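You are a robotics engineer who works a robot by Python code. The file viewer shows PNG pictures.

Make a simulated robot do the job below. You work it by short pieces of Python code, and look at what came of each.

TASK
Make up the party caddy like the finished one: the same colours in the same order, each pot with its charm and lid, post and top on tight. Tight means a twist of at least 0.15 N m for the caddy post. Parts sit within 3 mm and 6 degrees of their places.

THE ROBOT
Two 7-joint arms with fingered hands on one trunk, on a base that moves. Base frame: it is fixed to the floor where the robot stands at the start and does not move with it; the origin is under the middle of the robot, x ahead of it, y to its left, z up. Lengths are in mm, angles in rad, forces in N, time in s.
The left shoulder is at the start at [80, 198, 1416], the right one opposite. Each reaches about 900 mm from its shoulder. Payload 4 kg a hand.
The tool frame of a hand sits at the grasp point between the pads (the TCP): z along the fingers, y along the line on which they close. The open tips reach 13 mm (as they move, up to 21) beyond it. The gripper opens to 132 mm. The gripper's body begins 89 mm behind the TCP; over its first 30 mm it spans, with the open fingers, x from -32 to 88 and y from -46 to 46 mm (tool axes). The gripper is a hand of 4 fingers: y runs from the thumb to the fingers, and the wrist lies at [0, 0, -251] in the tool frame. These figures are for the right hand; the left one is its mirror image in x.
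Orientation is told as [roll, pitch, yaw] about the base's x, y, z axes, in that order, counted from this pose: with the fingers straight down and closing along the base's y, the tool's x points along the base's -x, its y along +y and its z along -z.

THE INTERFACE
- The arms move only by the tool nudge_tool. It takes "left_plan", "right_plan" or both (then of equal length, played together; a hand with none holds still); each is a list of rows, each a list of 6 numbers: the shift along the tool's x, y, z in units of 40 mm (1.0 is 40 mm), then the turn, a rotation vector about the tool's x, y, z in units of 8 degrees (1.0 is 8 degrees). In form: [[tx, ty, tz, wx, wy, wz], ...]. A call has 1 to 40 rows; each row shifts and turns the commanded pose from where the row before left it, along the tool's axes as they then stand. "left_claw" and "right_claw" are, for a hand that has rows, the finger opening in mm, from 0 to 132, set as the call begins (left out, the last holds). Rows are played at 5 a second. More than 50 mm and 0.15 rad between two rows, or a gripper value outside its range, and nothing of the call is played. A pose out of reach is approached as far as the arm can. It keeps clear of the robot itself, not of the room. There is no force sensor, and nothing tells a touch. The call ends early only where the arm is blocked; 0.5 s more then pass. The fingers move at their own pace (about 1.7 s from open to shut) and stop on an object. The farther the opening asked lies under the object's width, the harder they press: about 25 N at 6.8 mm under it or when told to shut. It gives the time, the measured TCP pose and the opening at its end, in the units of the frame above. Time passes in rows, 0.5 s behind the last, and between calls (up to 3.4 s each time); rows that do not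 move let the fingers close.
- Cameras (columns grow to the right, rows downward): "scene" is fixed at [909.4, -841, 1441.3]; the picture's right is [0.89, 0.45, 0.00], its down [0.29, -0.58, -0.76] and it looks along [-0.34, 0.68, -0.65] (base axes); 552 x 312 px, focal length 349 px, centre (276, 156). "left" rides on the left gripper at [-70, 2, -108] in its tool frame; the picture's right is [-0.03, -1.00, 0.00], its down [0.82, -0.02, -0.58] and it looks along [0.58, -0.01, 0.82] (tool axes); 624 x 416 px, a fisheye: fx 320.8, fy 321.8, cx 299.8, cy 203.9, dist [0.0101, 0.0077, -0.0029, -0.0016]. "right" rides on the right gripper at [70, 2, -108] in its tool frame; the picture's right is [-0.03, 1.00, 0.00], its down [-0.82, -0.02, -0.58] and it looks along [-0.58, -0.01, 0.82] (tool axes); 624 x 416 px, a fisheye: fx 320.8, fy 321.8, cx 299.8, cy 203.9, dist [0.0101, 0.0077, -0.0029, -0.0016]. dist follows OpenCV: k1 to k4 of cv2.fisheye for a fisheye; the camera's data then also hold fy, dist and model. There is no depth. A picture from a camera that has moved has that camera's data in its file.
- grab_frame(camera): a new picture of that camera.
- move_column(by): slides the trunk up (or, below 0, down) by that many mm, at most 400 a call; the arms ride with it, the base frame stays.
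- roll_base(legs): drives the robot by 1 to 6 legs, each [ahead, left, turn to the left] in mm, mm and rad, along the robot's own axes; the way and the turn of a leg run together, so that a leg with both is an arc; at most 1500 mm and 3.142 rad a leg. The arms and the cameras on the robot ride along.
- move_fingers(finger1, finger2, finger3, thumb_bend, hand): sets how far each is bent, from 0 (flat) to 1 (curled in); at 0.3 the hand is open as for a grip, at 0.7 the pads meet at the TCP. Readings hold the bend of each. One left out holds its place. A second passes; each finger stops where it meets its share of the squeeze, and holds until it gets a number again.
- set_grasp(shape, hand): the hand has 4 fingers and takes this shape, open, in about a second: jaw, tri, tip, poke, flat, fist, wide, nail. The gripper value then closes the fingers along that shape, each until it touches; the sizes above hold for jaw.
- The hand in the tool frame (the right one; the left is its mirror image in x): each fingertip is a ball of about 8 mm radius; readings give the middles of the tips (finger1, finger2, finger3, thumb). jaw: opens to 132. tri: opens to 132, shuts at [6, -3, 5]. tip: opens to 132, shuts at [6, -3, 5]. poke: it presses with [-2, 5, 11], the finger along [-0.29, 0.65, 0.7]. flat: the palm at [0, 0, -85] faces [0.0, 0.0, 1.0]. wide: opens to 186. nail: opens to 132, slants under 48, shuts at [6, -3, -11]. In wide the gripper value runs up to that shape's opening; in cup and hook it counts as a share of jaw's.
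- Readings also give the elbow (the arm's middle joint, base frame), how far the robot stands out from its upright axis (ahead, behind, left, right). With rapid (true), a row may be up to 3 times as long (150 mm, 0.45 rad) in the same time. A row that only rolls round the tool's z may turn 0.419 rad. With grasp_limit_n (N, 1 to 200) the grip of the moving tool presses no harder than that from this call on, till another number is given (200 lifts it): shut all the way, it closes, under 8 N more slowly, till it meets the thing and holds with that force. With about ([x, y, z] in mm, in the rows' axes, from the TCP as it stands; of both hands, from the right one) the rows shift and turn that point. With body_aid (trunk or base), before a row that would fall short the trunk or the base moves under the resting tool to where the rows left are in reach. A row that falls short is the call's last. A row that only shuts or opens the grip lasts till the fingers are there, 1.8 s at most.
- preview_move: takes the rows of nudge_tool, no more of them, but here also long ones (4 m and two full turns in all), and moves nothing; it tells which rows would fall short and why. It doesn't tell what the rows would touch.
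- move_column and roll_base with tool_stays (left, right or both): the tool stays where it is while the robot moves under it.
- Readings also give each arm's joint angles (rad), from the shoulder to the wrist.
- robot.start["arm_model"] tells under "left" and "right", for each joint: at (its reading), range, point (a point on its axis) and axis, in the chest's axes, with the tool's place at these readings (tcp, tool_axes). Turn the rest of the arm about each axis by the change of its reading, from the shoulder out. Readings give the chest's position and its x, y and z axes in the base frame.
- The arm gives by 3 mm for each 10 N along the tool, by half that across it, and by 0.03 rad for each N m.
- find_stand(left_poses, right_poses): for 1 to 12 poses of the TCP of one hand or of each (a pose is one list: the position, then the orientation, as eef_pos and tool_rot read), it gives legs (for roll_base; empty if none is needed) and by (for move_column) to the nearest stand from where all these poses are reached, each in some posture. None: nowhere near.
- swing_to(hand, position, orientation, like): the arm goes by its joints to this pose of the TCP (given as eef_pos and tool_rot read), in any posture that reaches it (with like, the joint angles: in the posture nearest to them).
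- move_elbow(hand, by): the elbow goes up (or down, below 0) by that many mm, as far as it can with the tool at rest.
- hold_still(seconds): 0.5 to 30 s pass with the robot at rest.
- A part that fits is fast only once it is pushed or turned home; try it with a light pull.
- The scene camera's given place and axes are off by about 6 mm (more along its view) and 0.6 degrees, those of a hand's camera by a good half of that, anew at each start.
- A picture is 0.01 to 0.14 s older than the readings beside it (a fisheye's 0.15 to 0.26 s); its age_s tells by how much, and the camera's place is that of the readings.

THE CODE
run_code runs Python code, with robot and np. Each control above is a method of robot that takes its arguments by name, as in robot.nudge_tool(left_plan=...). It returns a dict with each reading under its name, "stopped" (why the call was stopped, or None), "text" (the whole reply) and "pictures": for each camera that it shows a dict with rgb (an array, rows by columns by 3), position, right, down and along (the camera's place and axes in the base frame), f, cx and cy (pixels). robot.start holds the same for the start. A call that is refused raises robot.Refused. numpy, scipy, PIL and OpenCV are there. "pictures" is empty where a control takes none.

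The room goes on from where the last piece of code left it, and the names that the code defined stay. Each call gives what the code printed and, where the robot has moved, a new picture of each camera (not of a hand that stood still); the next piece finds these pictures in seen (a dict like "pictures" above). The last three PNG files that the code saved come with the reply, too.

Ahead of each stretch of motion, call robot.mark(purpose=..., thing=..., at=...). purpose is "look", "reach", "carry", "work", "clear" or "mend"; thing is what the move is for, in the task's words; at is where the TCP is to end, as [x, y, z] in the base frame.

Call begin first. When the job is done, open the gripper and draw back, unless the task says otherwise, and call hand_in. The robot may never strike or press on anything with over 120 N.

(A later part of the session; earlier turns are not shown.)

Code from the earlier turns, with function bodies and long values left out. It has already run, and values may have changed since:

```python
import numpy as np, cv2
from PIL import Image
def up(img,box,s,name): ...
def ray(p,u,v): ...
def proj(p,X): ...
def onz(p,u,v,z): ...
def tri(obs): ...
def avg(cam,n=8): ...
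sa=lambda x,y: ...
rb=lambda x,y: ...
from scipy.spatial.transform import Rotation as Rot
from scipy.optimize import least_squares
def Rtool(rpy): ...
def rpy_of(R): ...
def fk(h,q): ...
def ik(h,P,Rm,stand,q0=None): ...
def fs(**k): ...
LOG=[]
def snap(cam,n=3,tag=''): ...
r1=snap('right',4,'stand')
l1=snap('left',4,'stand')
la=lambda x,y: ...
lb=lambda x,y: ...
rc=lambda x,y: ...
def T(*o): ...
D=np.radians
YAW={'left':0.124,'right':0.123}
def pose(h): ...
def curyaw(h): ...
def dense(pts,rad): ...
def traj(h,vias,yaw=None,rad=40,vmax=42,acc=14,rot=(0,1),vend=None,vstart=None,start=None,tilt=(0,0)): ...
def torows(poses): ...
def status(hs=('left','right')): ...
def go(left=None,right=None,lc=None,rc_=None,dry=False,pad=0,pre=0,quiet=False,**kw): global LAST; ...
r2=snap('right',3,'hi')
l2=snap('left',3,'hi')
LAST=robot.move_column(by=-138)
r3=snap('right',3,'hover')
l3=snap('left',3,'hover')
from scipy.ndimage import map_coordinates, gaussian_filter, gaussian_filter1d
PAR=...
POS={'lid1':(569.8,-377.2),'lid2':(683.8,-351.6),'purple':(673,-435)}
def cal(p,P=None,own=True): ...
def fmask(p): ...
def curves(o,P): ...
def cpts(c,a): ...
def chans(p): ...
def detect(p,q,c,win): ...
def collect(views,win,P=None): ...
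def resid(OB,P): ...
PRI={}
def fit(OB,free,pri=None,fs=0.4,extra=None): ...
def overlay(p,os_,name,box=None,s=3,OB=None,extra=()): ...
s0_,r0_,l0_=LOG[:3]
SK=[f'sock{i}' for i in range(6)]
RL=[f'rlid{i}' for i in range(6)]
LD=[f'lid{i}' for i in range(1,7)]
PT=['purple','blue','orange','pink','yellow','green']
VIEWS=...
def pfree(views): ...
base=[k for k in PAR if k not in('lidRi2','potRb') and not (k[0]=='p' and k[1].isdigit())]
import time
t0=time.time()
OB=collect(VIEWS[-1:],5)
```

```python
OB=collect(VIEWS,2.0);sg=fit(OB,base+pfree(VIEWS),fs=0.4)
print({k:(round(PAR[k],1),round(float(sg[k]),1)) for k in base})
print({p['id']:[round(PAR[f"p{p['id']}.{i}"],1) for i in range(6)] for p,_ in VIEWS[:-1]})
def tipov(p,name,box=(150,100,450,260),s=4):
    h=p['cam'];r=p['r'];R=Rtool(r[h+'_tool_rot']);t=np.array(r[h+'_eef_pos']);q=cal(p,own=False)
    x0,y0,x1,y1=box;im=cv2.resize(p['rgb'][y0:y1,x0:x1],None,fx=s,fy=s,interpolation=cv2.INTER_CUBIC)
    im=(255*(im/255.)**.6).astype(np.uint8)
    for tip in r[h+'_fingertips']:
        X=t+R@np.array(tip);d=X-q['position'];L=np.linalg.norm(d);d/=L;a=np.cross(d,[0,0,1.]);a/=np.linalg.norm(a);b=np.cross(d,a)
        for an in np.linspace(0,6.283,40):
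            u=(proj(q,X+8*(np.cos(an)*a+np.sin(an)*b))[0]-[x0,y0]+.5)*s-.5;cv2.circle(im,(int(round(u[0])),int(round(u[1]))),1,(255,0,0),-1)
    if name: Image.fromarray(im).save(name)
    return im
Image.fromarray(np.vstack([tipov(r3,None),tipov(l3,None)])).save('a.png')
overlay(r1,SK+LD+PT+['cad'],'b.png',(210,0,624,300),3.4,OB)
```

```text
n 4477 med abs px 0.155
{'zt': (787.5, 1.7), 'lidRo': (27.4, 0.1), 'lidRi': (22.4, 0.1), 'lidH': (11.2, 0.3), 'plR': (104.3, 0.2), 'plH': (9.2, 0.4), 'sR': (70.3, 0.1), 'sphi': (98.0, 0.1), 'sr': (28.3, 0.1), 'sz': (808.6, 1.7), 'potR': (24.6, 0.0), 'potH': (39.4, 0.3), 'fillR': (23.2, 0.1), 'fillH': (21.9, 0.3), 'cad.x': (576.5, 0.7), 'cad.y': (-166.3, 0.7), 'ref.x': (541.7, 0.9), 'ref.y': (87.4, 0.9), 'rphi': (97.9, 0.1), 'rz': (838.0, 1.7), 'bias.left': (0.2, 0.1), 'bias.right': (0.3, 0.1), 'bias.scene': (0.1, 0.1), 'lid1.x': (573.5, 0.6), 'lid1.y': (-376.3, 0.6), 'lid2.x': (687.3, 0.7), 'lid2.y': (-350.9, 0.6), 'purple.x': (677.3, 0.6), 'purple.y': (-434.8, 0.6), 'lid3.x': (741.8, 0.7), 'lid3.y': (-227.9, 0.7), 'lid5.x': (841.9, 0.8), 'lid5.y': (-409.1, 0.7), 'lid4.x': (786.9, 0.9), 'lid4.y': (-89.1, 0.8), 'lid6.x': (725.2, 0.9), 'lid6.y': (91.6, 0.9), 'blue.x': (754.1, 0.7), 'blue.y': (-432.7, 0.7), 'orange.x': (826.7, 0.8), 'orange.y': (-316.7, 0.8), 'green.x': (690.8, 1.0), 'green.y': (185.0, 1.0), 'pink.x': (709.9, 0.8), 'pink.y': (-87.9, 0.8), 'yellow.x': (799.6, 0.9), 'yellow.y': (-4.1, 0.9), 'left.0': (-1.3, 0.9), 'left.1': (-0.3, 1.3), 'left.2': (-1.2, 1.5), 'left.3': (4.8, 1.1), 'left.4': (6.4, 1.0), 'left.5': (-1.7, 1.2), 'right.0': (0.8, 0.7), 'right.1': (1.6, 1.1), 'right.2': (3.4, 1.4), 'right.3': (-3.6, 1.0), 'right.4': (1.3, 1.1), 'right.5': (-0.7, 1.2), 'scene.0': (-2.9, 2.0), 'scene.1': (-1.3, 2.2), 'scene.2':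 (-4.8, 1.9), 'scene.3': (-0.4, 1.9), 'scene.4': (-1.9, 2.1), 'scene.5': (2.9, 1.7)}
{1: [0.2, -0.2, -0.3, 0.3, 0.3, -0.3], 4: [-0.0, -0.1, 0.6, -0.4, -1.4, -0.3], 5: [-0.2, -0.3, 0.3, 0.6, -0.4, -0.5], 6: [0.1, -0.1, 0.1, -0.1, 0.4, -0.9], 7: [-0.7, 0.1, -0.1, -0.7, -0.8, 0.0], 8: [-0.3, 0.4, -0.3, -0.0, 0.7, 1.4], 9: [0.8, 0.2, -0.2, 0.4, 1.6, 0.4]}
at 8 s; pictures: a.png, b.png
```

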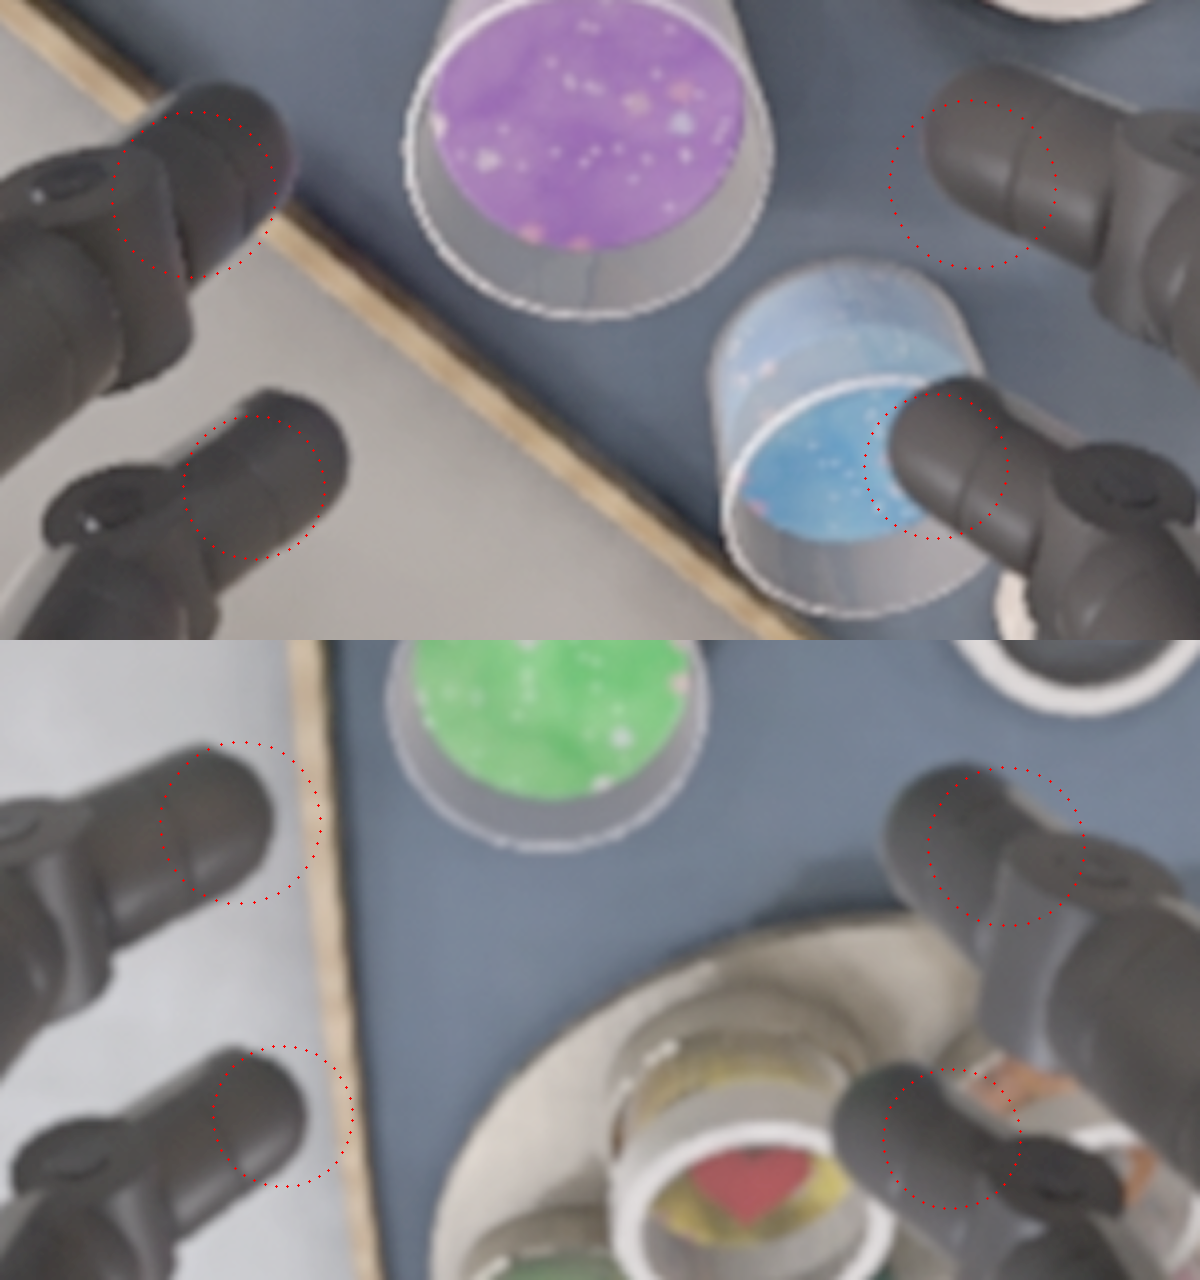

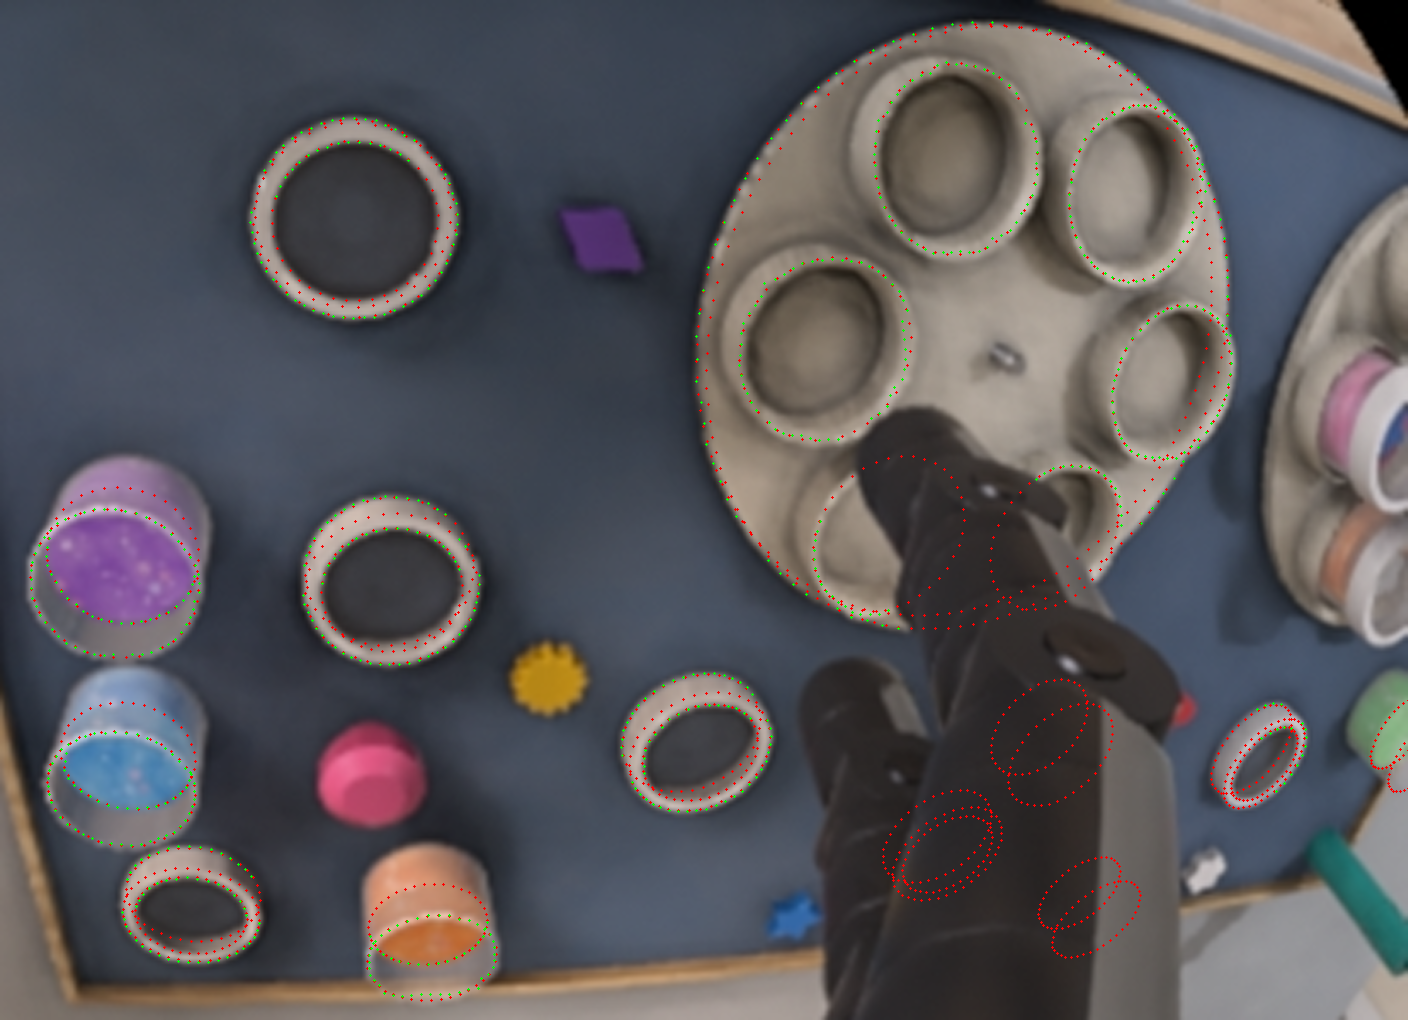

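```python
def grip(lc=None,rc_=None,n=1,**kw):
    global LAST
    a={}
    if lc is not None: a.update(left_plan=[[0.]*6]*n,left_claw=lc)
    if rc_ is not None: a.update(right_plan=[[0.]*6]*n,right_claw=rc_)
    LAST=robot.nudge_tool(**a,**kw);status([h for h in('left','right') if h+'_plan' in a]);return LAST
robot.mark(purpose='reach',thing='purple pot and green pot',at=[676.5,-436,820])
go(traj('left',[[691,183,860],[691,183,820]],yaw=D(8),rad=20,vmax=28,acc=10),traj('right',[[676.5,-436,855],[676.5,-436,820]],yaw=D(-35),rad=15,vmax=28,acc=10))
r4=snap('right',3,'around');l4=snap('left',3,'around')
grip(0,0,grasp_limit_n=15)
r5=snap('right',3,'held');l5=snap('left',3,'held')
overlay(r4,['purple'],'a.png',(180,110,430,310),4)
overlay(l4,['green'],'b.png',(180,110,430,310),4)
```

```text
6 rows; err {'left': [0.0, 2.1, -0.5], 'right': [-0.1, 1.6, 0.5]}
left [691.0, 185.1, 819.5] [-0.001, 0.003, 0.133] w 59.5 tips [[-18.5, 38.5, 5.1], [17.9, 38.1, 5.2], [18.4, -38.5, 4.0], [-17.9, -38.0, 5.4]] q [0.22, 0.14, 0.85, 0.775, 2.367, 2.199, -2.559]
right [676.4, -434.4, 820.5] [-0.003, 0.001, -0.609] w 59.8 tips [[17.3, 37.4, 3.9], [-17.8, 38.4, 5.7], [-18.4, -37.7, 4.9], [18.0, -37.2, 4.2]] q [0.281, -0.136, 0.768, 1.302, 2.15, 2.51, 1.03]
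t 10.1 chest z 1277.8 stopped None
left [690.8, 185.0, 819.4] [-0.001, 0.003, 0.134] w 31.8 tips [[-17.7, 24.3, 5.2], [18.4, 23.5, 5.1], [18.1, -24.7, 5.1], [-18.8, -23.7, 4.9]] q [0.22, 0.138, 0.85, 0.775, 2.367, 2.199, -2.559]
right [676.6, -434.2, 820.0] [-0.003, 0.001, -0.609] w 32.0 tips [[18.5, 22.7, 4.8], [-17.7, 23.5, 4.7], [-18.4, -25.0, 4.7], [18.7, -22.5, 5.0]] q [0.281, -0.136, 0.766, 1.302, 2.152, 2.508, 1.031]
t 12.0 chest z 1277.8 stopped None
at 12 s; pictures: scene, right, left, a.png, b.png
```

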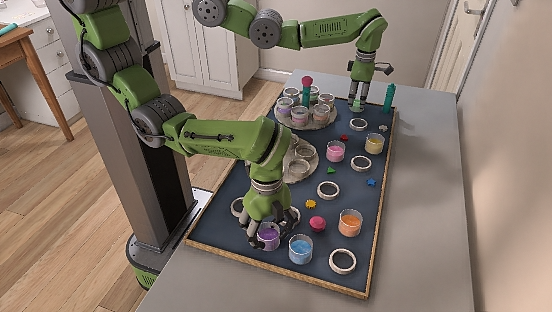

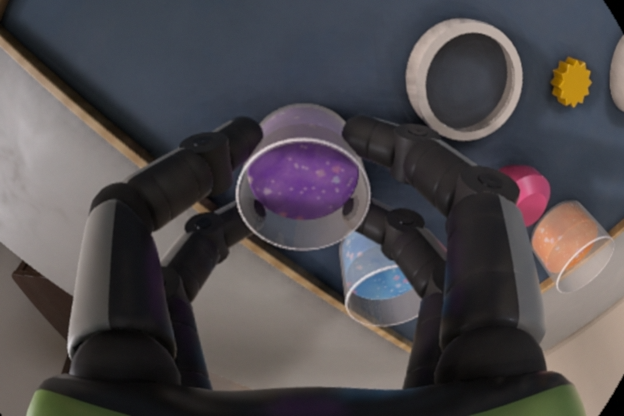

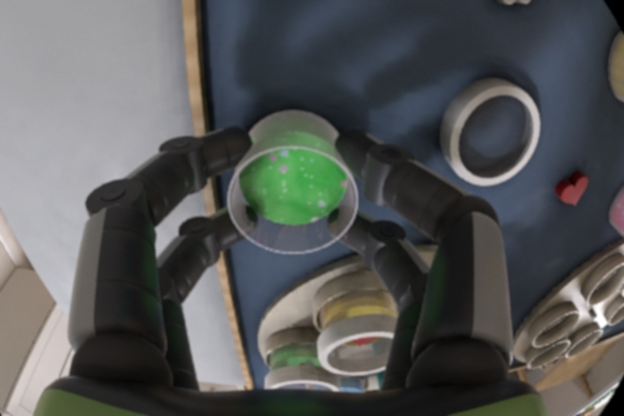

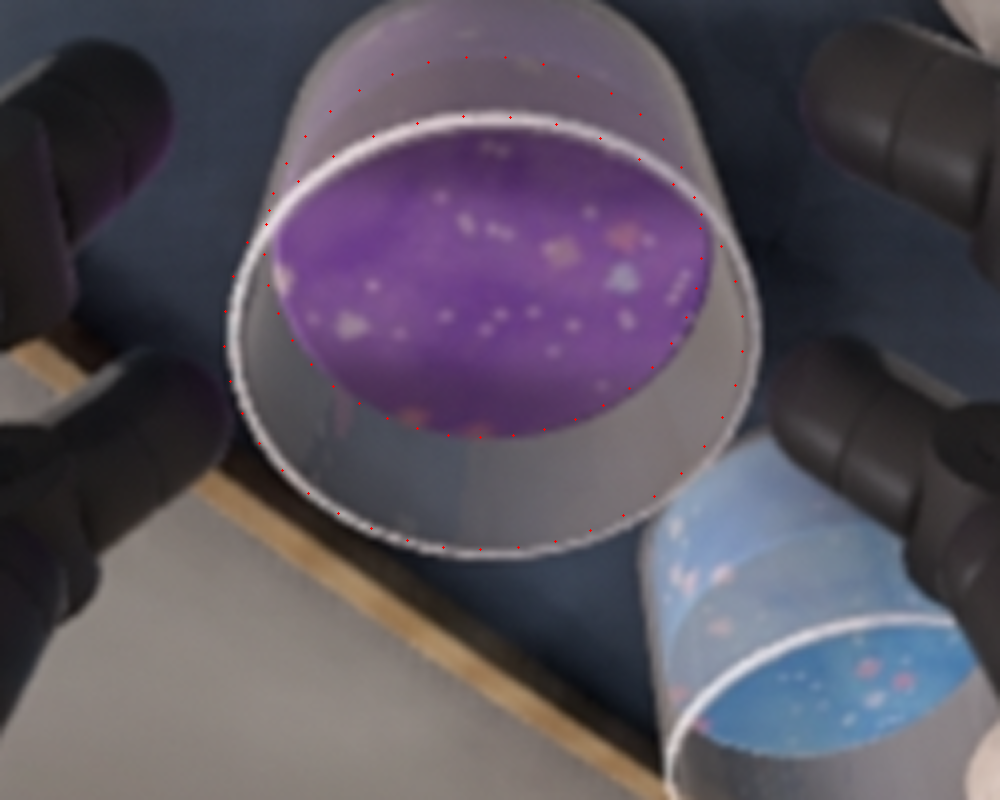

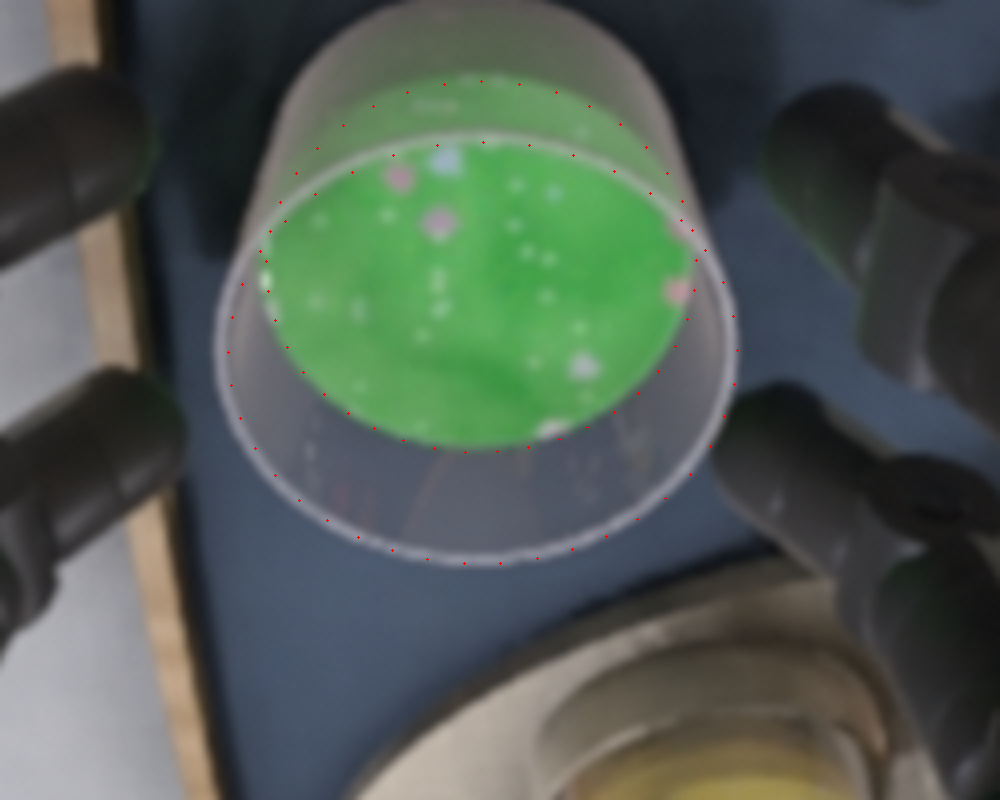

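```python
_curves=curves
def curves(o,P):
    if o.startswith('P_'):   # pot with own base height
        x,y,z=P[o+'.x'],P[o+'.y'],P[o+'.z']
        return [(x,y,z+P['potH'],P['potR'],'all','ridge'),(x,y,z+P['fillH'],P['fillR'],'far','sat')]
    if o.startswith('L_'):   # lid with own top height
        x,y,z=P[o+'.x'],P[o+'.y'],P[o+'.z']
        return [(x,y,z,P['lidRo'],'far','in'),(x,y,z,P['lidRi'],'near','out')]
    return _curves(o,P)
def heldxy(p):
    h=p['cam'];r=p['r'];m=np.mean(r[h+'_fingertips'],0)*[0,1,1]
    return np.array(r[h+'_eef_pos'])+Rtool(r[h+'_tool_rot'])@m
def addobj(o,x,y,z=None,sig=10,sz=10):
    ks=[]
    for k,v,s in(('.x',x,sig),('.y',y,sig),('.z',z,sz)):
        if v is not None: PAR[o+k]=float(v);PRI[o+k]=(float(v),s);ks.append(o+k)
    return ks
base+=addobj('hpur',*heldxy(r5)[:2],sig=.4)+addobj('hgrn',*heldxy(l5)[:2],sig=.4)
PAR['hpur.x']+=1;PAR['hpur.y']+=1;PAR['hgrn.y']+=3.5
VIEWS+=[(r4,['purple','lid2','blue','orange']),(l4,['green','lid6','rlid5']),(r5,['hpur','lid2','blue','orange']),(l5,['hgrn','lid6','rlid5'])]
OB=collect(VIEWS[:-4],2.0)+collect(VIEWS[-4:],4);sg=fit(OB,base+pfree(VIEWS),fs=0.6)
OB=collect(VIEWS,2.0);sg=fit(OB,base+pfree(VIEWS),fs=0.4)
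print({k:(round(PAR[k],1),round(float(sg[k]),1)) for k in base})
print({p['id']:[round(PAR[f"p{p['id']}.{i}"],1) for i in range(6)] for p,_ in VIEWS if p['cam']!='scene'})
print(heldxy(r5),heldxy(l5))
Image.fromarray(np.vstack([tipov(r3,None),tipov(l3,None)])).save('a.png')
```

```text
n 5716 med abs px 0.166
n 5710 med abs px 0.156
{'zt': (787.7, 1.7), 'lidRo': (27.3, 0.1), 'lidRi': (22.4, 0.1), 'lidH': (11.5, 0.2), 'plR': (104.1, 0.2), 'plH': (9.5, 0.4), 'sR': (70.2, 0.1), 'sphi': (97.9, 0.1), 'sr': (28.3, 0.0), 'sz': (809.0, 1.7), 'potR': (24.6, 0.0), 'potH': (39.9, 0.2), 'fillR': (23.1, 0.1), 'fillH': (22.2, 0.2), 'cad.x': (576.8, 0.3), 'cad.y': (-167.4, 0.3), 'ref.x': (542.3, 0.4), 'ref.y': (86.0, 0.3), 'rphi': (97.8, 0.1), 'rz': (838.3, 1.7), 'bias.left': (0.2, 0.1), 'bias.right': (0.2, 0.1), 'bias.scene': (0.1, 0.1), 'lid1.x': (573.6, 0.3), 'lid1.y': (-377.1, 0.3), 'lid2.x': (687.2, 0.3), 'lid2.y': (-351.9, 0.3), 'purple.x': (676.8, 0.3), 'purple.y': (-435.4, 0.3), 'lid3.x': (741.7, 0.3), 'lid3.y': (-229.1, 0.3), 'lid5.x': (841.3, 0.4), 'lid5.y': (-410.1, 0.4), 'lid4.x': (787.1, 0.4), 'lid4.y': (-90.5, 0.4), 'lid6.x': (725.6, 0.3), 'lid6.y': (90.1, 0.3), 'blue.x': (753.3, 0.3), 'blue.y': (-433.4, 0.3), 'orange.x': (826.2, 0.4), 'orange.y': (-317.8, 0.3), 'green.x': (691.4, 0.4), 'green.y': (183.3, 0.4), 'pink.x': (710.1, 0.3), 'pink.y': (-89.1, 0.4), 'yellow.x': (799.8, 0.4), 'yellow.y': (-5.6, 0.4), 'left.0': (0.7, 0.4), 'left.1': (-0.2, 1.0), 'left.2': (-1.3, 1.4), 'left.3': (5.3, 0.9), 'left.4': (6.0, 0.8), 'left.5': (-0.5, 0.8), 'right.0': (-0.4, 0.3), 'right.1': (1.6, 1.0), 'right.2': (3.8, 1.4), 'right.3': (-4.3, 0.8), 'right.4': (1.3, 0.8), 'right.5': (0.7, 0.8), 'scene.0': (-5.1, 1.8), 'scene.1': (-1.8, 2.2), 'scene.2': (-4.2, 1.8), 'scene.3': (-1.3, 1.9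), 'scene.4': (0.1, 1.9), 'scene.5': (3.4, 1.6), 'hpur.x': (677.0, 0.3), 'hpur.y': (-434.9, 0.3), 'hgrn.x': (690.4, 0.4), 'hgrn.y': (185.3, 0.3)}
{1: [0.2, -0.1, -0.3, -0.0, 0.5, -0.6], 4: [0.1, -0.3, 0.5, -0.0, -1.0, -0.4], 5: [-0.5, -0.4, 0.5, 0.6, -1.3, -0.9], 6: [0.2, -0.2, 0.1, 0.1, 0.5, -0.4], 7: [-0.8, 0.0, -0.0, -0.6, -1.3, -0.1], 8: [-0.0, 0.5, -0.5, -0.2, 1.1, 1.9], 9: [0.6, 0.2, -0.2, 0.6, 1.4, 0.4], 11: [-0.5, 0.0, -0.3, 0.1, -0.3, -0.5], 12: [0.4, 0.4, -0.3, -0.7, 0.9, 0.3], 13: [-0.0, 0.0, 0.4, -0.3, -0.7, 0.1], 14: [0.3, -0.2, 0.1, 0.5, 0.8, 0.3]}
[ 676.40191168 -434.47563635  815.200999  ] [690.80562987 184.84428127 814.32517537]
at 12 s; pictures: a.png
```

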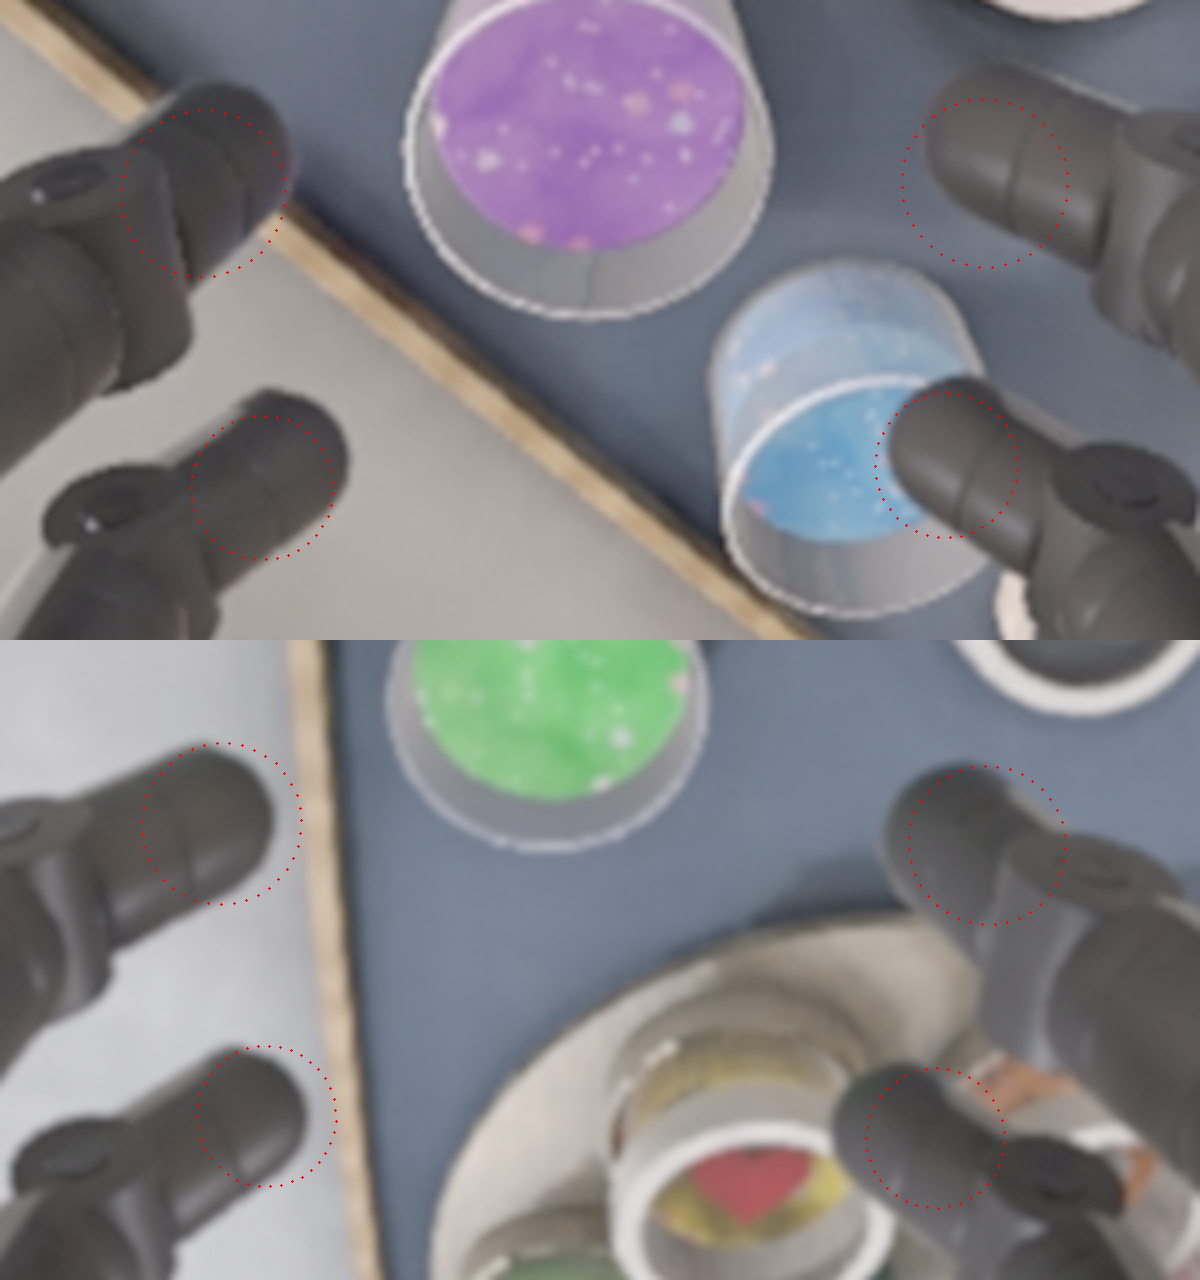

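```python
for p in LOG:
    if p['cam']=='scene': continue
    h=p['cam'];r=p['r'];R=Rtool(r[h+'_tool_rot']);t=np.array(r[h+'_eef_pos']);q=cal(p,own=False)
    print(p['id'],h,np.round(R.T@(p['position']-t),1),np.round(R.T@p['along'],4),np.round(R.T@p['right'],4),'cal',np.round(R.T@(q['position']-t),1),np.round(proj(p,t),1),np.round(proj(q,t),1))
```

```text
1 right [  69.6    2.  -108.1] [-0.5757 -0.0153  0.8176] [-2.750e-02  9.996e-01 -7.000e-04] cal [  66.1    1.6 -105.9] [[299.3 190.6]] [[299.8 184.7]]
2 left [ -69.8    0.6 -108.3] [ 0.5781 -0.014   0.8159] [-2.490e-02 -9.997e-01  5.000e-04] cal [ -70.8   -0.  -109.2] [[297.2 189.8]] [[293.6 192.2]]
4 right [  69.8    1.6 -108. ] [-0.5785 -0.0134  0.8157] [-2.410e-02  9.997e-01 -7.000e-04] cal [  66.3    1.2 -105.8] [[299.7 190. ]] [[300.3 184. ]]
5 left [ -69.8    1.8 -108.1] [ 0.5794 -0.0161  0.8149] [-0.0248 -0.9997 -0.002 ] cal [ -70.8    1.1 -109.1] [[299.3 189.5]] [[295.7 191.9]]
6 right [  72.1    1.7 -107.3] [-0.5773 -0.0143  0.8163] [-2.610e-02  9.996e-01 -9.000e-04] cal [  68.6    1.3 -105.1] [[299.9 196.2]] [[300.4 190.5]]
7 left [ -70.3    0.9 -107.1] [ 0.5747 -0.0137  0.8182] [-2.340e-02 -9.998e-01 -3.000e-04] cal [ -71.3    0.2 -108.1] [[297.8 193.8]] [[294.2 196.2]]
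8 right [  71.7    2.6 -106.4] [-0.5777 -0.0153  0.816 ] [-2.520e-02  9.996e-01  9.000e-04] cal [  68.2    2.1 -104.2] [[298.  196.5]] [[298.5 190.8]]
9 left [ -69.7    3.7 -107.4] [ 0.5781 -0.0146  0.8158] [-0.0235 -0.9998 -0.0012] cal [ -70.7    3.  -108.3] [[304.6 190.9]] [[301.  193.3]]
11 right [  70.8    0.5 -107.7] [-0.5762 -0.0121  0.8173] [-0.0261  0.9996 -0.0036] cal [  67.3    0.  -105.5] [[302.2 193.3]] [[302.8 187.5]]
12 left [ -69.4    1.5 -107.6] [ 0.5772 -0.0156  0.8164] [-0.0239 -0.9997 -0.0021] cal [ -70.4    0.8 -108.6] [[298.7 190.2]] [[295.1 192.6]]
13 right [  70.9    0.4 -107.8] [-0.5762 -0.0121  0.8173] [-0.0261  0.9996 -0.0035] cal [  67.4   -0.  -105.6] [[302.4 193.3]] [[303.  187.5]]
14 left [ -69.4    1.4 -107.7] [ 0.5772 -0.015   0.8166] [-0.0231 -0.9998 -0.0021] cal [ -70.4    0.7 -108.7] [[298.7 190.1]] [[295.1 192.5]]
at 12 s; pictures: none, as the robot has not moved
```

```python
MOUNT={}
def setmount():
    ts=[];Bs=[];keys=set()
    for p in LOG:
        if p['cam']=='scene': continue
        h=p['cam'];r=p['r'];key=(h,tuple(np.round(r[h+'_eef_pos'],-0)))
        if key in keys: continue
        keys.add(key)
        R=Rtool(r[h+'_tool_rot']);t=R.T@(p['position']-np.array(r[h+'_eef_pos']));B=R.T@np.array([p['right'],p['down'],p['along']]).T
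        ts.append((h,t,B))
    for h in('left','right'):
        t=np.array([x[1] for x in ts if x[0]==h]);B=np.mean([x[2] for x in ts if x[0]==h],0);U,_,Vt=np.linalg.svd(B)
        nom=np.array([70 if h=='right' else -70,1.9,-108.]);n=len(t)
        MOUNT[h]=((t.sum(0)+nom*8)/(n+8),U@Vt);print(h,n,np.round(t.mean(0),2),np.round(t.std(0),2),np.round(MOUNT[h][0],2))
setmount()
def tcp_of(p):
    t,B=MOUNT[p['cam']];C=np.array([p['right'],p['down'],p['along']]).T;U,_,Vt=np.linalg.svd(C);R=U@Vt@B.T
    return p['position']-R@t,R
for p in LOG:
    if p['cam']!='scene':
        t,R=tcp_of(p);h=p['cam'];r=p['r']
        Pq,Rq,_=fk(h,r[h+'_joint angles']);Cx=np.array(r['chest axes']).T
        print(p['id'],h,np.round(t,1),np.round(rpy_of(R),4),'read',r[h+'_eef_pos'],r[h+'_tool_rot'],'fk',np.round(Cx@Pq+r['chest position'],1))
```

```text
left 6 [ -69.75    1.63 -107.7 ] [0.32 1.   0.4 ] [ -69.89    1.79 -107.87]
right 6 [  70.81    1.49 -107.57] [0.92 0.79 0.56] [  70.35    1.73 -107.82]
1 right [ 384.  -251.6  991.3] [-0.0007  0.0005  0.0004] read [383.4, -251.7, 991.2] [0.0, -0.001, 0.002] fk [ 382.3 -251.   991.8]
2 left [381.6  68.3 991. ] [0.0017 0.0017 0.0019] read [381.8, 69.3, 990.6] [0.0, 0.001, 0.001] fk [380.2  70.6 991.3]
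4 right [ 585.5 -389.4  991.3] [0.0012 0.0022 0.1247] read [584.7, -389.4, 991.0] [0.002, 0.004, 0.123] fk [ 584.  -389.5  991.1]
5 left [543.7 -72.6 991.8] [0.0011 0.0044 0.1249] read [544.0, -72.4, 991.4] [0.002, 0.002, 0.124] fk [542.2 -71.  990.6]
6 right [ 673.6 -430.9 1020.5] [-1.500e-03  5.000e-04 -6.092e-01] read [675.0, -431.8, 1020.9] [-0.001, 0.001, -0.609] fk [ 674.3 -431.4 1020.8]
7 left [ 690.5  174.6 1049.8] [-0.     -0.0004  0.1335] read [689.6, 175.3, 1050.8] [-0.001, 0.003, 0.134] fk [ 690.   176.8 1051.9]
8 right [ 673.7 -430.8  882.1] [-0.0033 -0.     -0.6083] read [674.4, -432.1, 883.4] [-0.001, 0.001, -0.609] fk [ 674.3 -430.7  882.6]
9 left [689.6 177.5 911.7] [-0.001   0.0019  0.1335] read [690.1, 175.6, 912.1] [-0.001, 0.001, 0.134] fk [688.7 176.4 911.4]
11 right [ 675.4 -434.9  820.4] [-0.0008  0.0019 -0.6092] read [676.4, -434.4, 820.5] [-0.003, 0.001, -0.609] fk [ 674.2 -435.2  820.1]
12 left [690.6 184.6 819.2] [-0.0019  0.0028  0.133 ] read [691.0, 185.1, 819.5] [-0.001, 0.003, 0.133] fk [689.4 184.9 821.1]
13 right [ 675.5 -434.7  820. ] [-0.0009  0.0019 -0.6092] read [676.6, -434.2, 820.0] [-0.003, 0.001, -0.609] fk [ 674.  -435.1  819.2]
14 left [690.4 184.5 819.2] [-0.0018  0.0026  0.1332] read [690.8, 185.0, 819.4] [-0.001, 0.003, 0.134] fk [688.6 184.5 820.1]
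at 12 s; pictures: none, as the robot has not moved
```

```python
MOUNT['left']=(np.array([-70,1.75,-107.85]),MOUNT['left'][1]);MOUNT['right']=(np.array([70.2,1.75,-107.85]),MOUNT['right'][1])
def fuse(p):
    if p['cam']=='scene' or 'raw' in p: return p
    h=p['cam'];r=p['r'];p['raw']={k:p[k] for k in('position','right','down','along')}
    t,R=tcp_of(p);t2=np.array(r[h+'_eef_pos']);R2=Rtool(r[h+'_tool_rot'])
    p['t']=(t+t2)/2;p['R']=Rot.from_rotvec(Rot.from_matrix(R2@R.T).as_rotvec()/2).as_matrix()@R
    p['position']=p['t']+p['R']@MOUNT[h][0];p['right'],p['down'],p['along']=(p['R']@MOUNT[h][1]).T
    return p
for p in LOG: fuse(p)
_snap=snap
def snap(cam,n=3,tag=''): return fuse(_snap(cam,n,tag))
def truetcp(p,P=None):
    """TCP pose implied by the fitted picture pose"""
    P=PAR if P is None else P;a=cal(p,P,own=False);b=cal(p,P)
    A=np.array([a['right'],a['down'],a['along']]).T;B=np.array([b['right'],b['down'],b['along']]).T;dR=B@A.T
    return b['position']+dR@(p['t']-a['position']),dR@p['R']
def pfree(views):
    out=[]
    for p,_ in views:
        if p['cam']!='scene':
            for i in range(6):
                k=f"p{p['id']}.{i}";PRI[k]=(0,0.45 if i<3 else 1.0)
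                if k not in out: out.append(k)
    return out
HELD=[(r5,'hpur'),(l5,'hgrn')]
for _,o in HELD: PRI.pop(o+'.x');PRI.pop(o+'.y')
def heldres(P):
    out=[]
    for p,o in HELD:
        t,R=truetcp(p,P);m=np.mean(p['r'][p['cam']+'_fingertips'],0)*[0,1,1];X=t+R@m
        out+=[(P[o+'.x']-X[0])/.3,(P[o+'.y']-X[1])/.3]
    return out
OB=collect(VIEWS,2.5);sg=fit(OB,base+pfree(VIEWS),fs=0.4,extra=heldres)
print({k:(round(PAR[k],1),round(float(sg[k]),1)) for k in base})
print({p['id']:[round(PAR[f"p{p['id']}.{i}"],1) for i in range(6)] for p,_ in VIEWS if p['cam']!='scene'},np.round(heldres(PAR),1))
def tipov(p,name,box=(150,100,450,260),s=4,rad=7):
    h=p['cam'];r=p['r'];R=p['R'];t=p['t'];q=cal(p,own=False)
    x0,y0,x1,y1=box;im=cv2.resize(p['rgb'][y0:y1,x0:x1],None,fx=s,fy=s,interpolation=cv2.INTER_CUBIC)
    im=(255*(im/255.)**.6).astype(np.uint8)
    for tip in r[h+'_fingertips']:
        X=t+R@np.array(tip);d=X-q['position'];L=np.linalg.norm(d);d/=L;a=np.cross(d,[0,0,1.]);a/=np.linalg.norm(a);b=np.cross(d,a)
        for an in np.linspace(0,6.283,40):
            u=(proj(q,X+rad*(np.cos(an)*a+np.sin(an)*b))[0]-[x0,y0]+.5)*s-.5;cv2.circle(im,(int(round(u[0])),int(round(u[1]))),1,(255,0,0),-1)
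    if name: Image.fromarray(im).save(name)
    return im
Image.fromarray(np.vstack([tipov(r3,None),tipov(l3,None)])).save('a.png')
```

```text
n 5727 med abs px 0.154
{'zt': (787.9, 1.7), 'lidRo': (27.3, 0.1), 'lidRi': (22.4, 0.1), 'lidH': (11.5, 0.2), 'plR': (104.1, 0.2), 'plH': (9.5, 0.4), 'sR': (70.2, 0.1), 'sphi': (97.9, 0.1), 'sr': (28.3, 0.0), 'sz': (809.1, 1.7), 'potR': (24.6, 0.0), 'potH': (40.0, 0.2), 'fillR': (23.1, 0.1), 'fillH': (22.3, 0.2), 'cad.x': (576.5, 0.3), 'cad.y': (-168.5, 0.3), 'ref.x': (542.0, 0.4), 'ref.y': (84.8, 0.3), 'rphi': (97.8, 0.1), 'rz': (838.4, 1.7), 'bias.left': (0.2, 0.1), 'bias.right': (0.2, 0.1), 'bias.scene': (0.1, 0.1), 'lid1.x': (573.1, 0.3), 'lid1.y': (-378.0, 0.3), 'lid2.x': (686.7, 0.3), 'lid2.y': (-353.0, 0.3), 'purple.x': (676.3, 0.3), 'purple.y': (-436.4, 0.3), 'lid3.x': (741.4, 0.3), 'lid3.y': (-230.2, 0.3), 'lid5.x': (840.7, 0.5), 'lid5.y': (-411.2, 0.4), 'lid4.x': (786.7, 0.4), 'lid4.y': (-91.6, 0.4), 'lid6.x': (725.4, 0.4), 'lid6.y': (88.9, 0.3), 'blue.x': (752.8, 0.4), 'blue.y': (-434.5, 0.3), 'orange.x': (825.5, 0.4), 'orange.y': (-319.0, 0.4), 'green.x': (691.3, 0.4), 'green.y': (182.1, 0.4), 'pink.x': (709.9, 0.3), 'pink.y': (-90.0, 0.4), 'yellow.x': (799.5, 0.4), 'yellow.y': (-6.8, 0.4), 'left.0': (1.8, 0.3), 'left.1': (0.2, 1.0), 'left.2': (-1.0, 1.4), 'left.3': (5.8, 1.0), 'left.4': (6.1, 0.9), 'left.5': (-0.0, 0.9), 'right.0': (-1.6, 0.3), 'right.1': (1.0, 1.0), 'right.2': (3.5, 1.4), 'right.3': (-4.8, 0.9), 'right.4': (1.0, 0.9), 'right.5': (1.1, 0.9), 'scene.0': (-6.7, 1.8), 'scene.1': (-1.7, 2.2), 'scene.2': (-4.6, 1.8), 'scene.3': (-1.6, 1.9), 'scene.4': (0.9, 1.9), 'scene.5': (3.5, 1.6), 'hpur.x': (676.5, 0.3), 'hpur.y': (-435.9, 0.3), 'hgrn.x': (690.3, 0.4), 'hgrn.y': (184.2, 0.4)}
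{1: [0.5, 0.1, -0.2, 0.0, 0.1, -0.2], 4: [0.3, -0.0, 0.6, -0.8, -0.6, -1.0], 5: [-0.9, -0.1, 0.5, -0.2, -0.5, -0.8], 6: [0.3, -0.3, 0.1, 0.2, 0.3, -0.4], 7: [-0.8, -0.4, 0.2, 0.3, -0.9, -0.1], 8: [0.4, 0.3, -0.1, -0.1, 0.7, 1.2], 9: [-0.1, 0.3, -0.3, 0.3, 0.1, 0.1], 11: [-0.9, 0.5, -0.2, 0.2, -0.2, -0.0], 12: [0.6, 0.7, -0.3, -0.6, 0.5, 0.2], 13: [-0.5, 0.5, 0.6, -0.5, -0.3, 0.5], 14: [0.6, 0.0, 0.2, 0.2, 0.8, 0.6]} [ 1.5 -1.  -1.   0.8]
at 12 s; pictures: a.png
```

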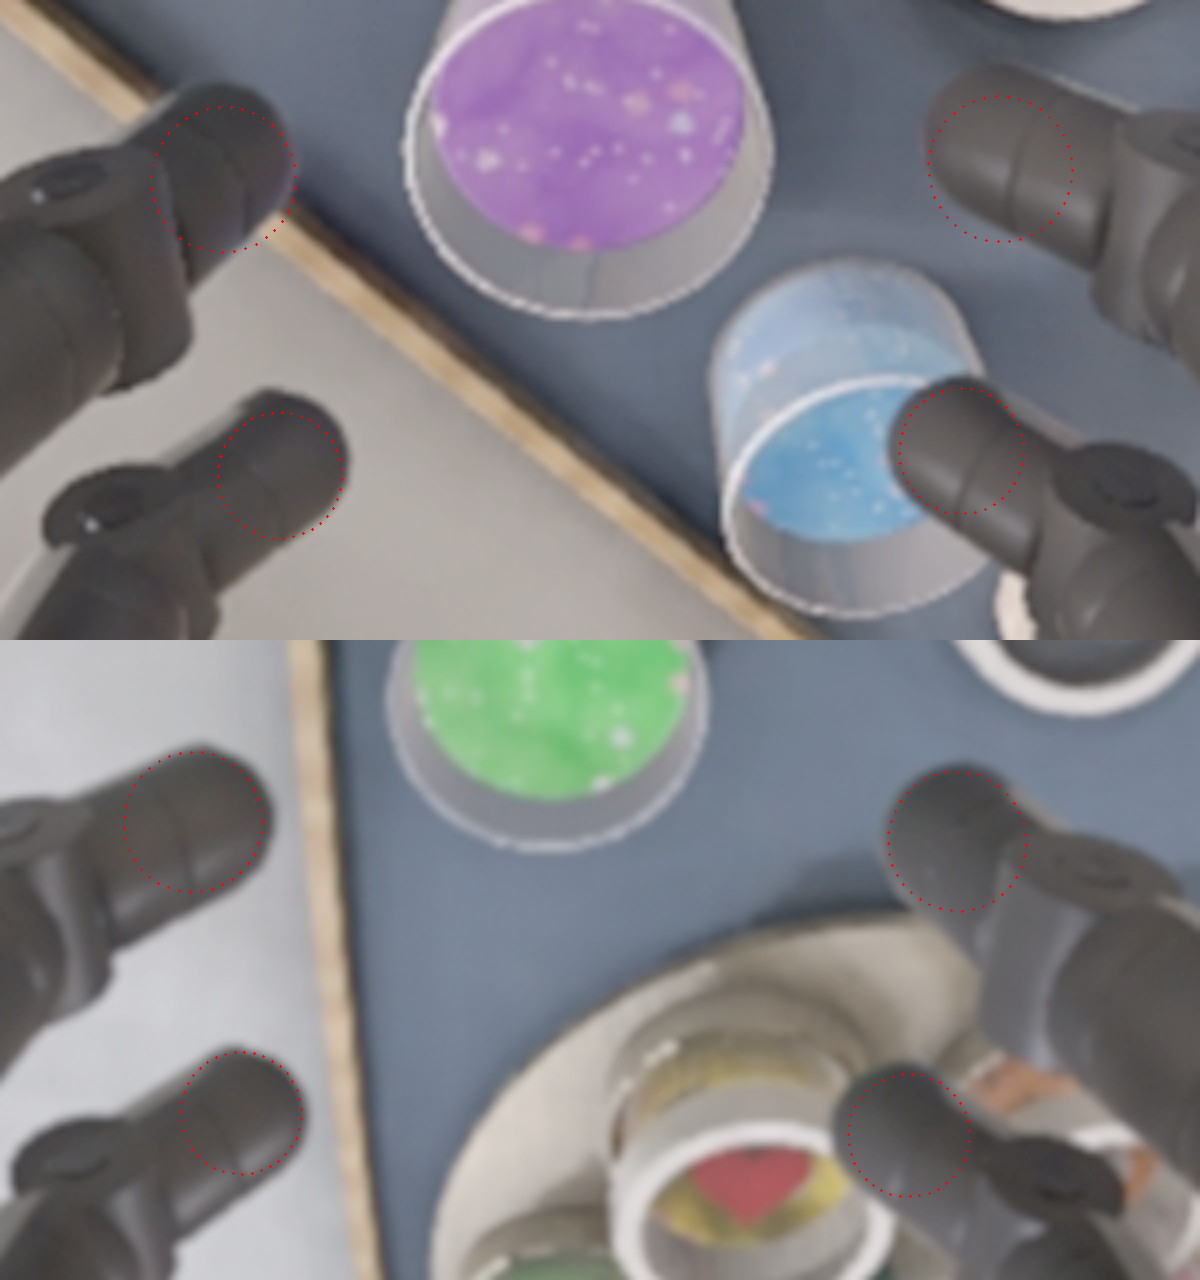

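```python
def sock(i):
    a=D(PAR['sphi']+60*i);return np.array([PAR['cad.x']+PAR['sR']*np.cos(a),PAR['cad.y']+PAR['sR']*np.sin(a)])
SOCK={'green':0,'blue':1,'purple':2,'pink':3,'orange':4,'yellow':5}
def pose(h):
    for p in LOG[::-1]:
        if p['cam']==h and p['r']['time_s']==LAST['time_s']:
            t,R=truetcp(p);return t,rpy_of(R)
    return np.array(LAST[h+'_eef_pos'],float),np.array(LAST[h+'_tool_rot'],float)
def curyaw(h):
    y=pose(h)[1][2];return y+2*np.pi*np.round((YAW[h]-y)/(2*np.pi))
def upv(h,z): p=pose(h)[0];return [p[0],p[1],z]
s=sock(2)
robot.mark(purpose='carry',thing='purple pot',at=[*s,830])
go(traj('left',[upv('left',885),[680,-5,885]],rad=[(35,50)],vstart=(10,12)),
   traj('right',[upv('right',880),[*s,880],[*s,853]],yaw=D(-52.2),rad=[(35,50),(60,25)],vstart=(10,12)))
r6=snap('right',3,'purple hover');l6=snap('left',3,'wait')
```

```text
11 rows; err {'left': [1.3, 0.0, -0.1], 'right': [2.4, 0.1, -1.3]}
left [681.3, -5.0, 884.9] [-0.001, 0.003, 0.134] w 31.8 tips [[-17.7, 24.3, 5.2], [18.4, 23.5, 5.1], [17.8, -23.4, 4.9], [-18.8, -23.7, 4.9]] q [-0.178, -0.056, 1.122, 0.876, 2.138, 2.525, -2.388]
right [523.4, -211.5, 851.7] [0.003, -0.003, -0.911] w 31.3 tips [[17.5, 22.3, 4.9], [-17.7, 23.5, 4.7], [-18.4, -25.0, 4.7], [19.1, -22.3, 5.0]] q [-0.463, -0.56, 0.93, 1.689, 1.864, 2.836, 1.794]
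t 14.7 chest z 1279.0 stopped None
at 15 s; pictures: scene, right, left
```

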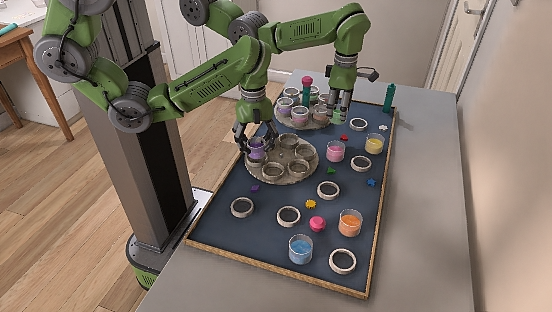

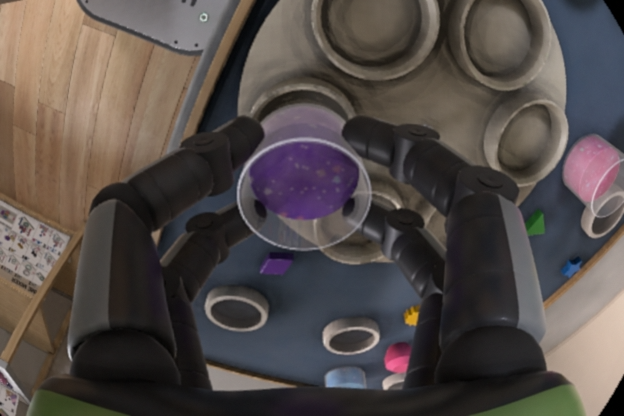

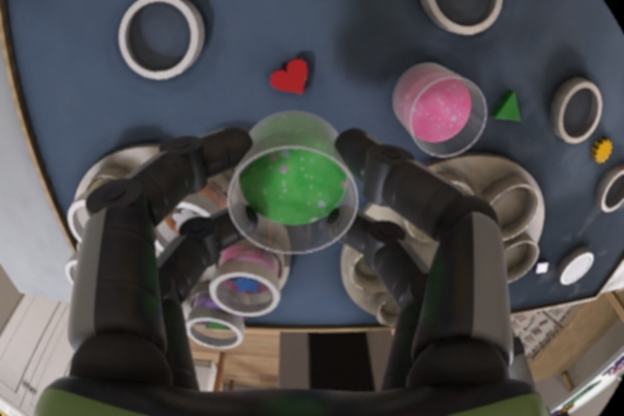

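```python
def hullmask(p,x,y,z0,z1,r):
    a=np.linspace(0,6.283,40);q=cal(p);pts=np.vstack([proj(q,cpts((x,y,z,r),a)) for z in(z0,z1)])
    m=np.zeros(p['rgb'].shape[:2],np.uint8);cv2.fillConvexPoly(m,cv2.convexHull(pts.astype(np.int32)),1);return m
def collect(views,win,P=None):
    P=PAR if P is None else P;OB=[]
    for p,os_ in views:
        q=cal(p,P);chans(p);m0=p['_m']
        for o in os_:
            p['_m']=m0 if(o==p.get('held') or '_hm' not in p) else (m0|p['_hm'])
            for ci,c in enumerate(curves(o,P)):
                d=detect(p,q,c,win)
                if len(d)>=4: OB.append((p,o,ci,d))
        p['_m']=m0
    return OB
def hold_pot(p,dz=-32.2):
    o=f"P_{p['id']}";X=p['t'];ks=addobj(o,X[0],X[1],X[2]+dz,sig=5,sz=3);p['held']=o
    p['_hm']=hullmask(p,X[0],X[1],X[2]+dz-1,X[2]+dz+41,27);return o,ks
def local(p,os_,free=(),wins=(4,2)):
    V=[(p,os_)]
    for w in wins: OB=collect(V,w);sg=fit(OB,list(free)+pfree(V),fs=0.4 if w<=2 else .8)
    return OB
o,ks=hold_pot(r6);o2,ks2=hold_pot(l6,-31.4)
V6=[(r6,[o,'cad','sock0','sock1','sock2','sock5','lid1','lid2','pink']),(l6,[o2,'lid6','lid4','lid3','pink','rlid3','rlid2','cad','sock4'])]
OB=local(*V6[0],ks);OB+=local(*V6[1],ks2)
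VIEWS+=V6;base+=ks+ks2
OB=collect(VIEWS,2.0);sg=fit(OB,base+pfree(VIEWS),fs=0.4,extra=heldres)
print({k:round(PAR[k],1) for k in base})
print({p['id']:[round(PAR[f"p{p['id']}.{i}"],1) for i in range(6)] for p,_ in VIEWS if p['cam']!='scene'},np.round(heldres(PAR),1))
print('tcp',np.round(truetcp(r6)[0],1),np.round(rpy_of(truetcp(r6)[1]),4),'sock',sock(2),'left tcp',np.round(truetcp(l6)[0],1))
overlay(r6,V6[0][1],'a.png',(200,0,624,300),3.4,OB)
```

```text
n 474 med abs px 0.405
n 457 med abs px 0.314
n 549 med abs px 0.269
n 558 med abs px 0.247
n 6717 med abs px 0.158
{'zt': 787.8, 'lidRo': 27.3, 'lidRi': 22.4, 'lidH': 11.5, 'plR': 104.4, 'plH': 9.2, 'sR': 70.2, 'sphi': 97.9, 'sr': 28.3, 'sz': 809.5, 'potR': 24.6, 'potH': 40.1, 'fillR': 23.1, 'fillH': 22.3, 'cad.x': 576.9, 'cad.y': -168.4, 'ref.x': 542.5, 'ref.y': 84.8, 'rphi': 97.8, 'rz': 838.6, 'bias.left': 0.3, 'bias.right': 0.2, 'bias.scene': 0.1, 'lid1.x': 573.2, 'lid1.y': -378.0, 'lid2.x': 687.0, 'lid2.y': -353.1, 'purple.x': 676.4, 'purple.y': -436.6, 'lid3.x': 741.8, 'lid3.y': -230.3, 'lid5.x': 841.2, 'lid5.y': -411.5, 'lid4.x': 787.0, 'lid4.y': -91.9, 'lid6.x': 725.7, 'lid6.y': 88.6, 'blue.x': 753.1, 'blue.y': -434.8, 'orange.x': 826.0, 'orange.y': -319.2, 'green.x': 691.5, 'green.y': 182.0, 'pink.x': 710.0, 'pink.y': -90.6, 'yellow.x': 799.8, 'yellow.y': -7.1, 'left.0': 1.9, 'left.1': 0.1, 'left.2': -1.2, 'left.3': 6.3, 'left.4': 5.6, 'left.5': -0.2, 'right.0': -1.6, 'right.1': 1.0, 'right.2': 3.5, 'right.3': -5.7, 'right.4': 0.0, 'right.5': 1.8, 'scene.0': -5.6, 'scene.1': -1.1, 'scene.2': -5.3, 'scene.3': -1.0, 'scene.4': 0.1, 'scene.5': 4.7, 'hpur.x': 676.7, 'hpur.y': -436.0, 'hgrn.x': 690.4, 'hgrn.y': 184.1, 'P_15.x': 522.1, 'P_15.y': -211.6, 'P_15.z': 821.2, 'P_16.x': 681.0, 'P_16.y': -4.0, 'P_16.z': 854.2}
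{1: [0.7, 0.2, 0.0, 0.5, 0.7, 0.1], 4: [0.3, 0.1, 0.4, -0.3, -0.4, -0.8], 5: [-0.7, -0.0, 0.4, -0.2, -0.7, -0.6], 6: [0.4, -0.3, 0.0, 0.2, 0.5, -0.5], 7: [-0.7, -0.3, 0.1, 0.3, -0.7, 0.1], 8: [0.4, 0.4, -0.1, -0.1, 0.7, 1.3], 9: [0.0, 0.3, -0.4, 0.0, 0.4, 0.4], 11: [-0.9, 0.6, -0.1, 0.2, -0.1, 0.0], 12: [0.7, 0.6, -0.5, -0.9, 0.6, 0.4], 13: [-0.4, 0.5, 0.7, -0.5, -0.2, 0.6], 14: [0.6, 0.0, -0.0, 0.1, 0.8, 0.6], 15: [-0.7, -0.4, 0.0, -1.1, -1.3, -0.6], 16: [-0.5, -0.3, 0.6, 0.9, -0.4, -0.9]} [ 1.5 -1.4 -0.8  0.7]
tcp [ 521.9 -211.3  852.8] [ 0.0017 -0.0044 -0.9109] sock [ 521.43729365 -211.51198149] left tcp [680.9  -4.3 885.2]
at 15 s; pictures: a.png
```

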